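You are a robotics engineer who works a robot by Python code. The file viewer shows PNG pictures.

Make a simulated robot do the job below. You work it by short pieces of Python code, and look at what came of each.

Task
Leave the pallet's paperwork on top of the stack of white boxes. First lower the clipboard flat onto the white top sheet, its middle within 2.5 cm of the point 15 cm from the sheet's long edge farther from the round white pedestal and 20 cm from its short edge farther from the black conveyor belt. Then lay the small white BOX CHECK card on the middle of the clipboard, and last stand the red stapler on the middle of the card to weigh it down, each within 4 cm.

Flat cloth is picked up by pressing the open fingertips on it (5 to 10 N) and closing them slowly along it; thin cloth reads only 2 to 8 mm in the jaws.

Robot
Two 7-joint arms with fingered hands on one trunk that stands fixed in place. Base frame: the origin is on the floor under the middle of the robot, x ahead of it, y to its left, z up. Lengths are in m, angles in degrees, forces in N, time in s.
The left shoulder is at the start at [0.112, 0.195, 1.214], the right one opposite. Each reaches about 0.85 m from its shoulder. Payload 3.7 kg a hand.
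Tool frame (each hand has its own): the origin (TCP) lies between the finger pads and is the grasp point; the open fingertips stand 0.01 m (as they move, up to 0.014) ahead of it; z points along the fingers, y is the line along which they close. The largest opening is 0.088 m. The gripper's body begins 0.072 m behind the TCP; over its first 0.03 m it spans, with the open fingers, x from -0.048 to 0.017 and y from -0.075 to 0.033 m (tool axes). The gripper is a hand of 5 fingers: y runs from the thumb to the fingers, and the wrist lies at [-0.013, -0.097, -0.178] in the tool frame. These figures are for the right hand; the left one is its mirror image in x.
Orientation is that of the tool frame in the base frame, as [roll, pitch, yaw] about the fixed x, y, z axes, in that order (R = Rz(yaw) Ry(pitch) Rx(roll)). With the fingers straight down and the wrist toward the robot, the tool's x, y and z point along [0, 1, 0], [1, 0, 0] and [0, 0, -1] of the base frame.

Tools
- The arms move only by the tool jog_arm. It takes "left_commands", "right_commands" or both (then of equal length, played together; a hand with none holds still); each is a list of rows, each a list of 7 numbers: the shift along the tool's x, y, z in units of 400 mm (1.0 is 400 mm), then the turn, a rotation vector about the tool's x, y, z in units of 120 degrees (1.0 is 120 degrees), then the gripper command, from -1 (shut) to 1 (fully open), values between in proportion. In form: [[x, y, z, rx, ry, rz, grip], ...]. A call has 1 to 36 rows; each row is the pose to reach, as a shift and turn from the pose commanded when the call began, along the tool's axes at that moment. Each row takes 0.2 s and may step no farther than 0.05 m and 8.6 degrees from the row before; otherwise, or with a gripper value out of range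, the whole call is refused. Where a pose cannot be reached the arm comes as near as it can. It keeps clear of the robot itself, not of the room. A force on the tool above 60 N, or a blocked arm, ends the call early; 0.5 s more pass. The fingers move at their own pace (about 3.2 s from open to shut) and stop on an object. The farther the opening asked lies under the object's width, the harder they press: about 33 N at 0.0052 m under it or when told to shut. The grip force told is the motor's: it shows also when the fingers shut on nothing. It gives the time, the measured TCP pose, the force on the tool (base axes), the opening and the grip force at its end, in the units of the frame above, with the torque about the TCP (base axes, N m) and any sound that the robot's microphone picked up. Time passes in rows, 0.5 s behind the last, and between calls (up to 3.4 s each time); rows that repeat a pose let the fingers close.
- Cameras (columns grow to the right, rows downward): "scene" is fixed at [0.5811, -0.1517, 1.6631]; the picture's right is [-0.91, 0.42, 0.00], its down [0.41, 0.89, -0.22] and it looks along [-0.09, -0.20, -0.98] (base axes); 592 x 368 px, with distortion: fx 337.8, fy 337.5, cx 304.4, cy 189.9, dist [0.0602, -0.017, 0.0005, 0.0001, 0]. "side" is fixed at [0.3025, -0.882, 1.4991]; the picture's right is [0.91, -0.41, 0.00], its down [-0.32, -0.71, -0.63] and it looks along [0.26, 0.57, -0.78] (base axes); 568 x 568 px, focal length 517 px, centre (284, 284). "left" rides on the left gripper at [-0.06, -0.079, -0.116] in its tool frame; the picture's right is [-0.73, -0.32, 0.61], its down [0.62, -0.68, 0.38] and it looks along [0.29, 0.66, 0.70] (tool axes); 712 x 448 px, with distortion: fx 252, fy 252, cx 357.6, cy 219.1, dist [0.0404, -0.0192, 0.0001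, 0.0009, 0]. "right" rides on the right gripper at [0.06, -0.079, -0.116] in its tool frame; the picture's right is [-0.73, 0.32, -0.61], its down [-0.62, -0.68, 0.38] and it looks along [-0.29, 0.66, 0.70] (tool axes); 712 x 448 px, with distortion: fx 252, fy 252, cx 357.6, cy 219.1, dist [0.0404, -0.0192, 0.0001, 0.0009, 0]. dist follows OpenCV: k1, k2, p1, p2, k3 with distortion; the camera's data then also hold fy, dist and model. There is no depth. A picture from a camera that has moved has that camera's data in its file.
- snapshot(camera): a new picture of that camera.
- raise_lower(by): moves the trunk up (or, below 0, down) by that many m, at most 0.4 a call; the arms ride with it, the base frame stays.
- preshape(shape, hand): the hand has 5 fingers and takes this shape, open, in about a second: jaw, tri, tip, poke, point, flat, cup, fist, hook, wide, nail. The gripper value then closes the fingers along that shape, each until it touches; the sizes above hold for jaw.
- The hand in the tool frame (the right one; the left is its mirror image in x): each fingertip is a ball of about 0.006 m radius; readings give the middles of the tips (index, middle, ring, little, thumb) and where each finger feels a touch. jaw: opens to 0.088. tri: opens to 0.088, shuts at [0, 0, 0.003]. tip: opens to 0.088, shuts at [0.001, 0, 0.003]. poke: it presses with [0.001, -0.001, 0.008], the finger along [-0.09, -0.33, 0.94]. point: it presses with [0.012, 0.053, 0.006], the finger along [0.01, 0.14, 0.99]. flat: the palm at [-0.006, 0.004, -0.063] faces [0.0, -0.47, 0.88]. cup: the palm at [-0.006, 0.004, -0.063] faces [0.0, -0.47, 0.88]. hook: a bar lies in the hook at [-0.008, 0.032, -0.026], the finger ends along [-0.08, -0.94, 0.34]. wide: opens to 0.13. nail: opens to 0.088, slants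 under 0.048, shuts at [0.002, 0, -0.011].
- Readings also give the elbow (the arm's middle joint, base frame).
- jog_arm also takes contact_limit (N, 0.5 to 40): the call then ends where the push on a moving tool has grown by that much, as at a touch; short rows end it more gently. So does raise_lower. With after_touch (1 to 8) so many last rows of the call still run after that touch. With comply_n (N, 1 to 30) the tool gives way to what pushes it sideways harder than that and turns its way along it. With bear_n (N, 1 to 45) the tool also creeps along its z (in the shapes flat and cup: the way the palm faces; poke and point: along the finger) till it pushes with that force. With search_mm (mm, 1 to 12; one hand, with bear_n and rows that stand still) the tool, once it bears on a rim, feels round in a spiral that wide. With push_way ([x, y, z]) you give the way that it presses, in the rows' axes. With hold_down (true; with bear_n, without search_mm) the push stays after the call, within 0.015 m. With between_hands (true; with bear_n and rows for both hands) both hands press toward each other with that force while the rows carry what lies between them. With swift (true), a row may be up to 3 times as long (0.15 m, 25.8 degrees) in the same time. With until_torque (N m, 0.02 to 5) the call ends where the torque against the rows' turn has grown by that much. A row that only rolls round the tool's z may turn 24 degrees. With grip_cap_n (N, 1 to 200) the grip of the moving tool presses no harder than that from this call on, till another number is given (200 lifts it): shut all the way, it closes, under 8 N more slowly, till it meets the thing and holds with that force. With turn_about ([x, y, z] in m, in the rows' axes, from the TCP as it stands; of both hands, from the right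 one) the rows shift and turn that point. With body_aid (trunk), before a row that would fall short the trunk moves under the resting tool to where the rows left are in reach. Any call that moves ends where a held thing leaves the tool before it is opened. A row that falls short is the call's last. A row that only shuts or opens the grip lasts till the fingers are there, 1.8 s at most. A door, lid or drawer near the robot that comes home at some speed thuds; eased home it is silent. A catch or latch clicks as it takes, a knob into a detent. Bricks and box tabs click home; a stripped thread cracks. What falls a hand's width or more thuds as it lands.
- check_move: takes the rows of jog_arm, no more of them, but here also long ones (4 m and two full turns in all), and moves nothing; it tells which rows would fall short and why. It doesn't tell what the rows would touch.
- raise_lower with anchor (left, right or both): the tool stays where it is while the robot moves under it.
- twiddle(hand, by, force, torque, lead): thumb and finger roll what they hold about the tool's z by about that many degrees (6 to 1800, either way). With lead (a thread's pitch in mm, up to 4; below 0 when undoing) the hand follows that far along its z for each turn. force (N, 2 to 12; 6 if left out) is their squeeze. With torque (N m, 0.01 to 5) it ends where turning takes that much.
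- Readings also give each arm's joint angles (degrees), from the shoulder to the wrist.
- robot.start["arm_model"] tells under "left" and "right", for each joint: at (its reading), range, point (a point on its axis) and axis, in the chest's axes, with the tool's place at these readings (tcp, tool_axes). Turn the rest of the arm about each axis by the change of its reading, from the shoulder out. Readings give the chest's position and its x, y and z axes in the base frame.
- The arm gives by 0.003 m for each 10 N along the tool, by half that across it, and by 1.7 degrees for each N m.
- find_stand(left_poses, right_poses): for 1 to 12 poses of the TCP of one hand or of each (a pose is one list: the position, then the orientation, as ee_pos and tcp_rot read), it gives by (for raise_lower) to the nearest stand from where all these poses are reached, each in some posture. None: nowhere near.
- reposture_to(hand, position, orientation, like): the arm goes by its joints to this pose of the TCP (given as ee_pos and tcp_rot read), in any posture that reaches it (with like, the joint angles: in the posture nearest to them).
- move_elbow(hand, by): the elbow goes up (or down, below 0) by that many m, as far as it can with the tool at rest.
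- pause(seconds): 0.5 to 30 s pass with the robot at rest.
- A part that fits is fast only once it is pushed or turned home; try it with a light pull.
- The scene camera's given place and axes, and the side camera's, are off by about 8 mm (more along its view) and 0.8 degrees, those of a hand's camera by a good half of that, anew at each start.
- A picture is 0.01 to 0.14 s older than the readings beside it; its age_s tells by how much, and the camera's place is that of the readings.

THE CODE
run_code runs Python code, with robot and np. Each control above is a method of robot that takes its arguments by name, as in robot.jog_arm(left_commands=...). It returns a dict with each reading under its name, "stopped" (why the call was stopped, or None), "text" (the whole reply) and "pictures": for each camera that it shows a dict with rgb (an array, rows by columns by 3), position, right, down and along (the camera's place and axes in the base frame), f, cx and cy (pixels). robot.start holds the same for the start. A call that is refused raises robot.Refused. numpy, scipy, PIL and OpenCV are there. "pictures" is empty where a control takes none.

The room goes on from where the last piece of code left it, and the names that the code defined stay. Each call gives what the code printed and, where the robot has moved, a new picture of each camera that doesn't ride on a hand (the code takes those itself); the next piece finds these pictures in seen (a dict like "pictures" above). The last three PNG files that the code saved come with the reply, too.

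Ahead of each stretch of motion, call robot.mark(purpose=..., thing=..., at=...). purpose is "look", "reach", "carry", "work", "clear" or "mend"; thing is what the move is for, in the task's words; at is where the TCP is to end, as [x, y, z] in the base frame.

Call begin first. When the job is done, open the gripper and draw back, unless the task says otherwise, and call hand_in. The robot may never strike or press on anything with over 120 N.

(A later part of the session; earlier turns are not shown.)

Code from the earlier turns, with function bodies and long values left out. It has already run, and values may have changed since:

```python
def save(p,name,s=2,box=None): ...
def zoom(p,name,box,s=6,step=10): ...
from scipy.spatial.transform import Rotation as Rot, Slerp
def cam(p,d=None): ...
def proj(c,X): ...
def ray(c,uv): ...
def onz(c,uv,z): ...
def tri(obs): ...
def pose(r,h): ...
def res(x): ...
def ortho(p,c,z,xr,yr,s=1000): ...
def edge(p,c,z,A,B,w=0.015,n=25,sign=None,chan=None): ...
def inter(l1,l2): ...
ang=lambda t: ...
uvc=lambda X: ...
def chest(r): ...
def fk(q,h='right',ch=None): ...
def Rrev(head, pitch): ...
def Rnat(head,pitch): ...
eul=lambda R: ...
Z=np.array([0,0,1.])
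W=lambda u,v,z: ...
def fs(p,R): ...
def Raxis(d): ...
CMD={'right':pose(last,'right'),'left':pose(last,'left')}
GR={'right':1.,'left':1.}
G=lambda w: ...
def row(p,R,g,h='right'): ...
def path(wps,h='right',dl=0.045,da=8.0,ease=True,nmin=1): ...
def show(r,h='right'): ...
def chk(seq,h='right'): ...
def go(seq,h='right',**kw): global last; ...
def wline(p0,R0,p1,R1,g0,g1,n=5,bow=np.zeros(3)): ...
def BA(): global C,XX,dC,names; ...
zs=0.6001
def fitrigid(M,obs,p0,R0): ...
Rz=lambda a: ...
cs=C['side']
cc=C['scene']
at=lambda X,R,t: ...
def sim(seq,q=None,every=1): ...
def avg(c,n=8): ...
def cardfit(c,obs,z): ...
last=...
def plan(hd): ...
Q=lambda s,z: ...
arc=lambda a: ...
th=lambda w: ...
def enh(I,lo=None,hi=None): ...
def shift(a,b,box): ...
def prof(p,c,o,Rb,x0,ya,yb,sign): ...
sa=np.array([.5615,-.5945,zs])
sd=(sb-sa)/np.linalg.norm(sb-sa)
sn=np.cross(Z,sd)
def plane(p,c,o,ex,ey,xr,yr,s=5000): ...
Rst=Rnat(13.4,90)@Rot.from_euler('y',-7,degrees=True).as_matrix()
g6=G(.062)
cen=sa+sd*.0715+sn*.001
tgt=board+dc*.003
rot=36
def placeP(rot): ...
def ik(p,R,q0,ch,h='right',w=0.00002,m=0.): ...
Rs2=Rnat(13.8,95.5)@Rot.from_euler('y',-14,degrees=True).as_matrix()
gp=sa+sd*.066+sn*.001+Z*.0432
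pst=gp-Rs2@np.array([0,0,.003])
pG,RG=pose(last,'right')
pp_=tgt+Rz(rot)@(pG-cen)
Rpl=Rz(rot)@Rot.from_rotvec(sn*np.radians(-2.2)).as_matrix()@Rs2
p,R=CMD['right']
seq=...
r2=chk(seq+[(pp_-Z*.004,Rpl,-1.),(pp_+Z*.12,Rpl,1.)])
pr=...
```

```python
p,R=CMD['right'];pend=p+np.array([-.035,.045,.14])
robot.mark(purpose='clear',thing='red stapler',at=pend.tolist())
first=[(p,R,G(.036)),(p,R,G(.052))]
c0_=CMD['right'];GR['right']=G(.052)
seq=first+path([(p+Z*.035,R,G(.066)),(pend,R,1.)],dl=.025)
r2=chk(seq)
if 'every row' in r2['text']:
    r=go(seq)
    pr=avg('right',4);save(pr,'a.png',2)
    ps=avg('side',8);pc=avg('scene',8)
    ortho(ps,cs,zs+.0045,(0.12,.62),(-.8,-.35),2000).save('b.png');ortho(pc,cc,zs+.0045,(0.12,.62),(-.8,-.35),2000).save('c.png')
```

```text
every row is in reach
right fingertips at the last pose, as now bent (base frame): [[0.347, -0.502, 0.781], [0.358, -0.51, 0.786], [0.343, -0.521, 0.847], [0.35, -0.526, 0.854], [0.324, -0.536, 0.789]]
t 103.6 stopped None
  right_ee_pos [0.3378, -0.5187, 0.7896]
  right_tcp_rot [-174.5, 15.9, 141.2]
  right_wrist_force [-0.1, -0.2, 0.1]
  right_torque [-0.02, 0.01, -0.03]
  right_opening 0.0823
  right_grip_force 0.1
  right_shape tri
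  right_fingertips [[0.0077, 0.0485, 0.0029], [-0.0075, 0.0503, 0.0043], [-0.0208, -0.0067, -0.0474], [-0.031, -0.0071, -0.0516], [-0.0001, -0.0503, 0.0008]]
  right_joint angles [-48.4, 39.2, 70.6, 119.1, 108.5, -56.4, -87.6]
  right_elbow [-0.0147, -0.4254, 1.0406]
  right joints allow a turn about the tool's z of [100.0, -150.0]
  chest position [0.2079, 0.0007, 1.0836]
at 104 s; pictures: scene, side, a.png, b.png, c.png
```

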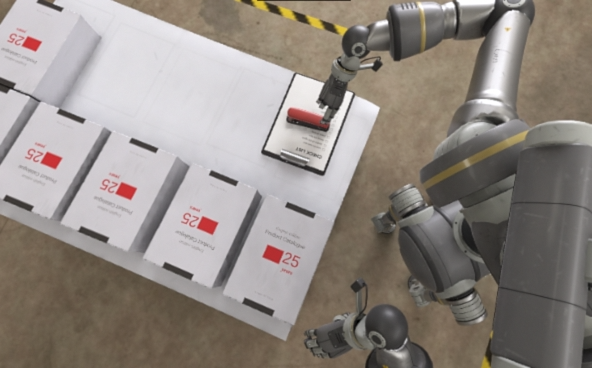

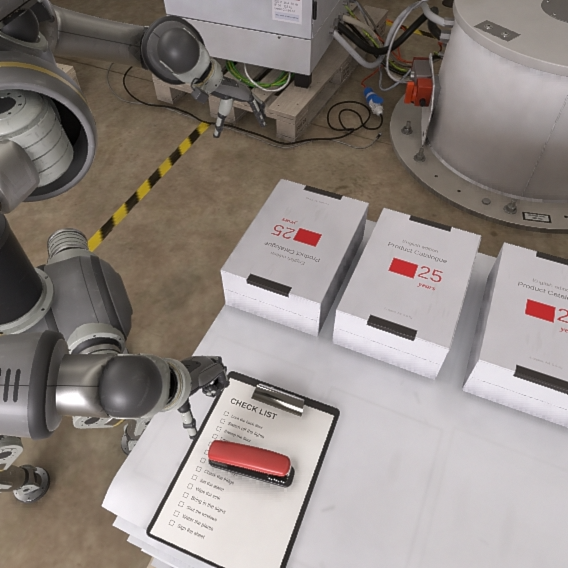

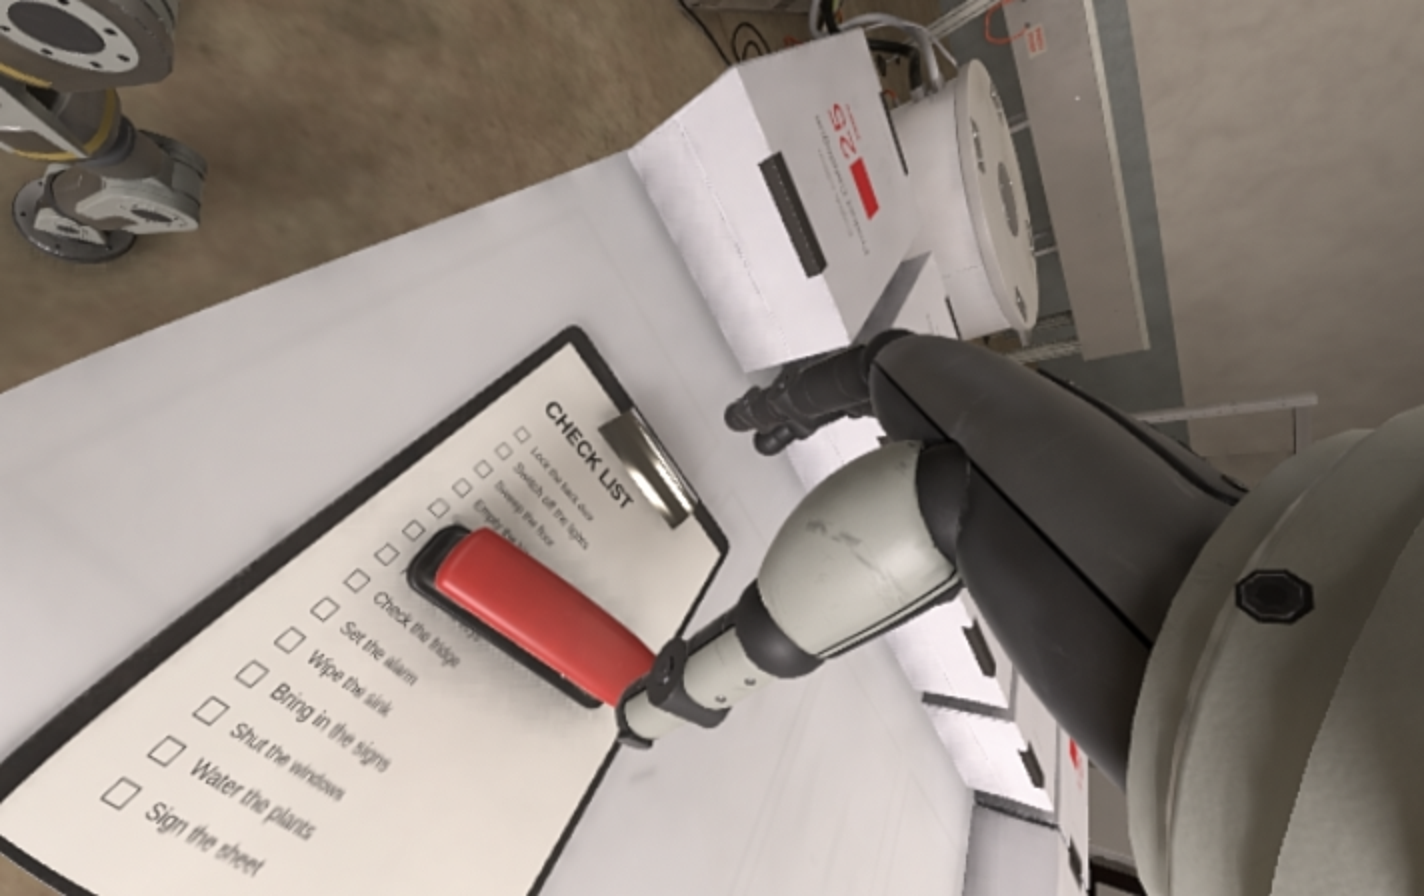

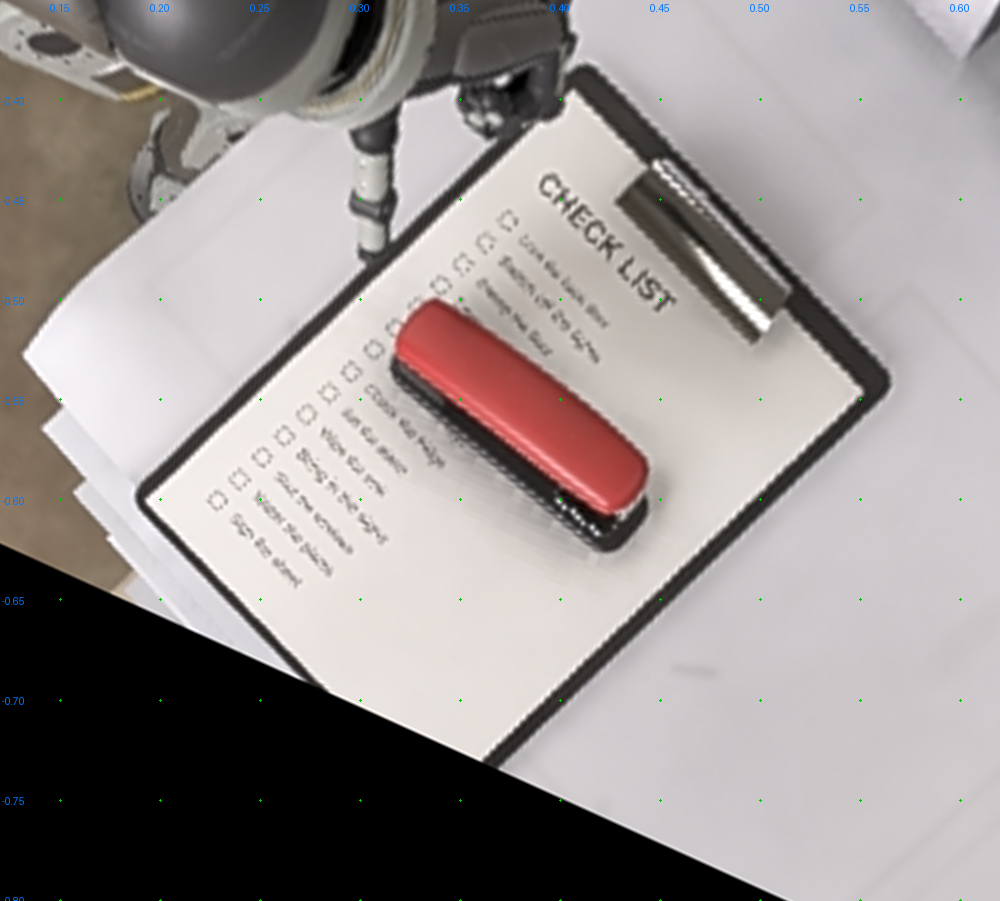

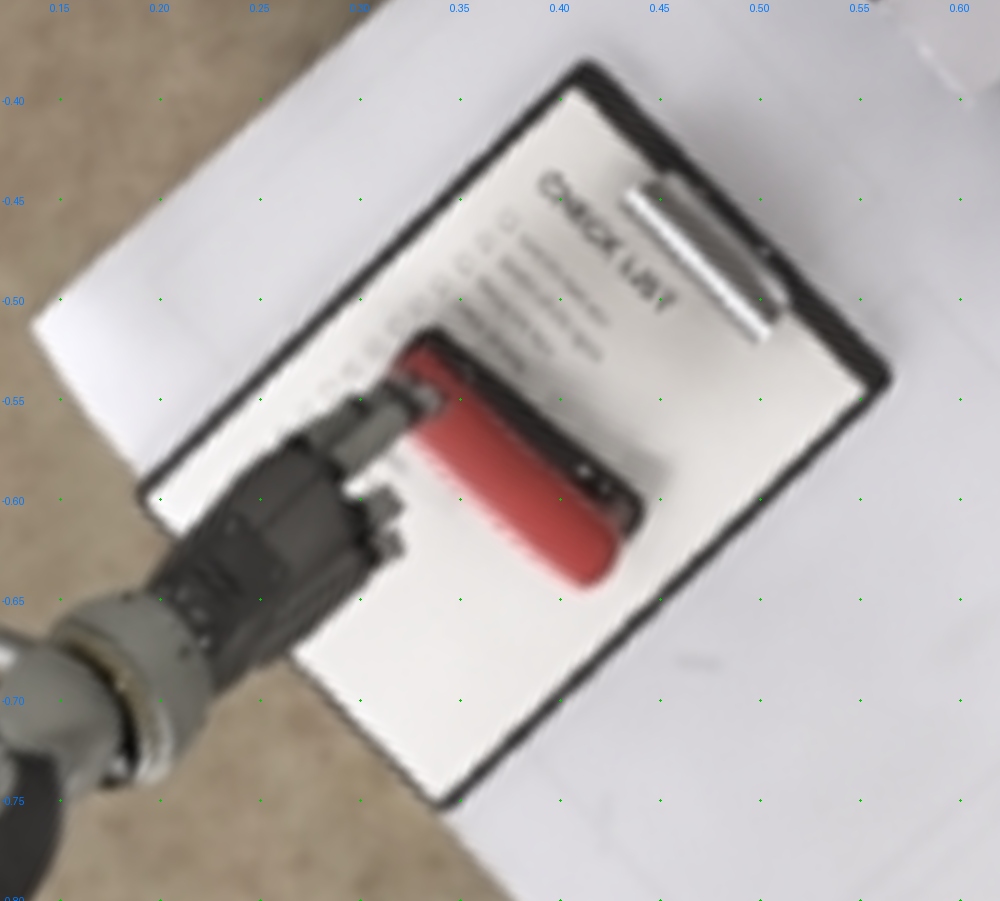

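Request:
hand_in()

```text
Handed in.
```

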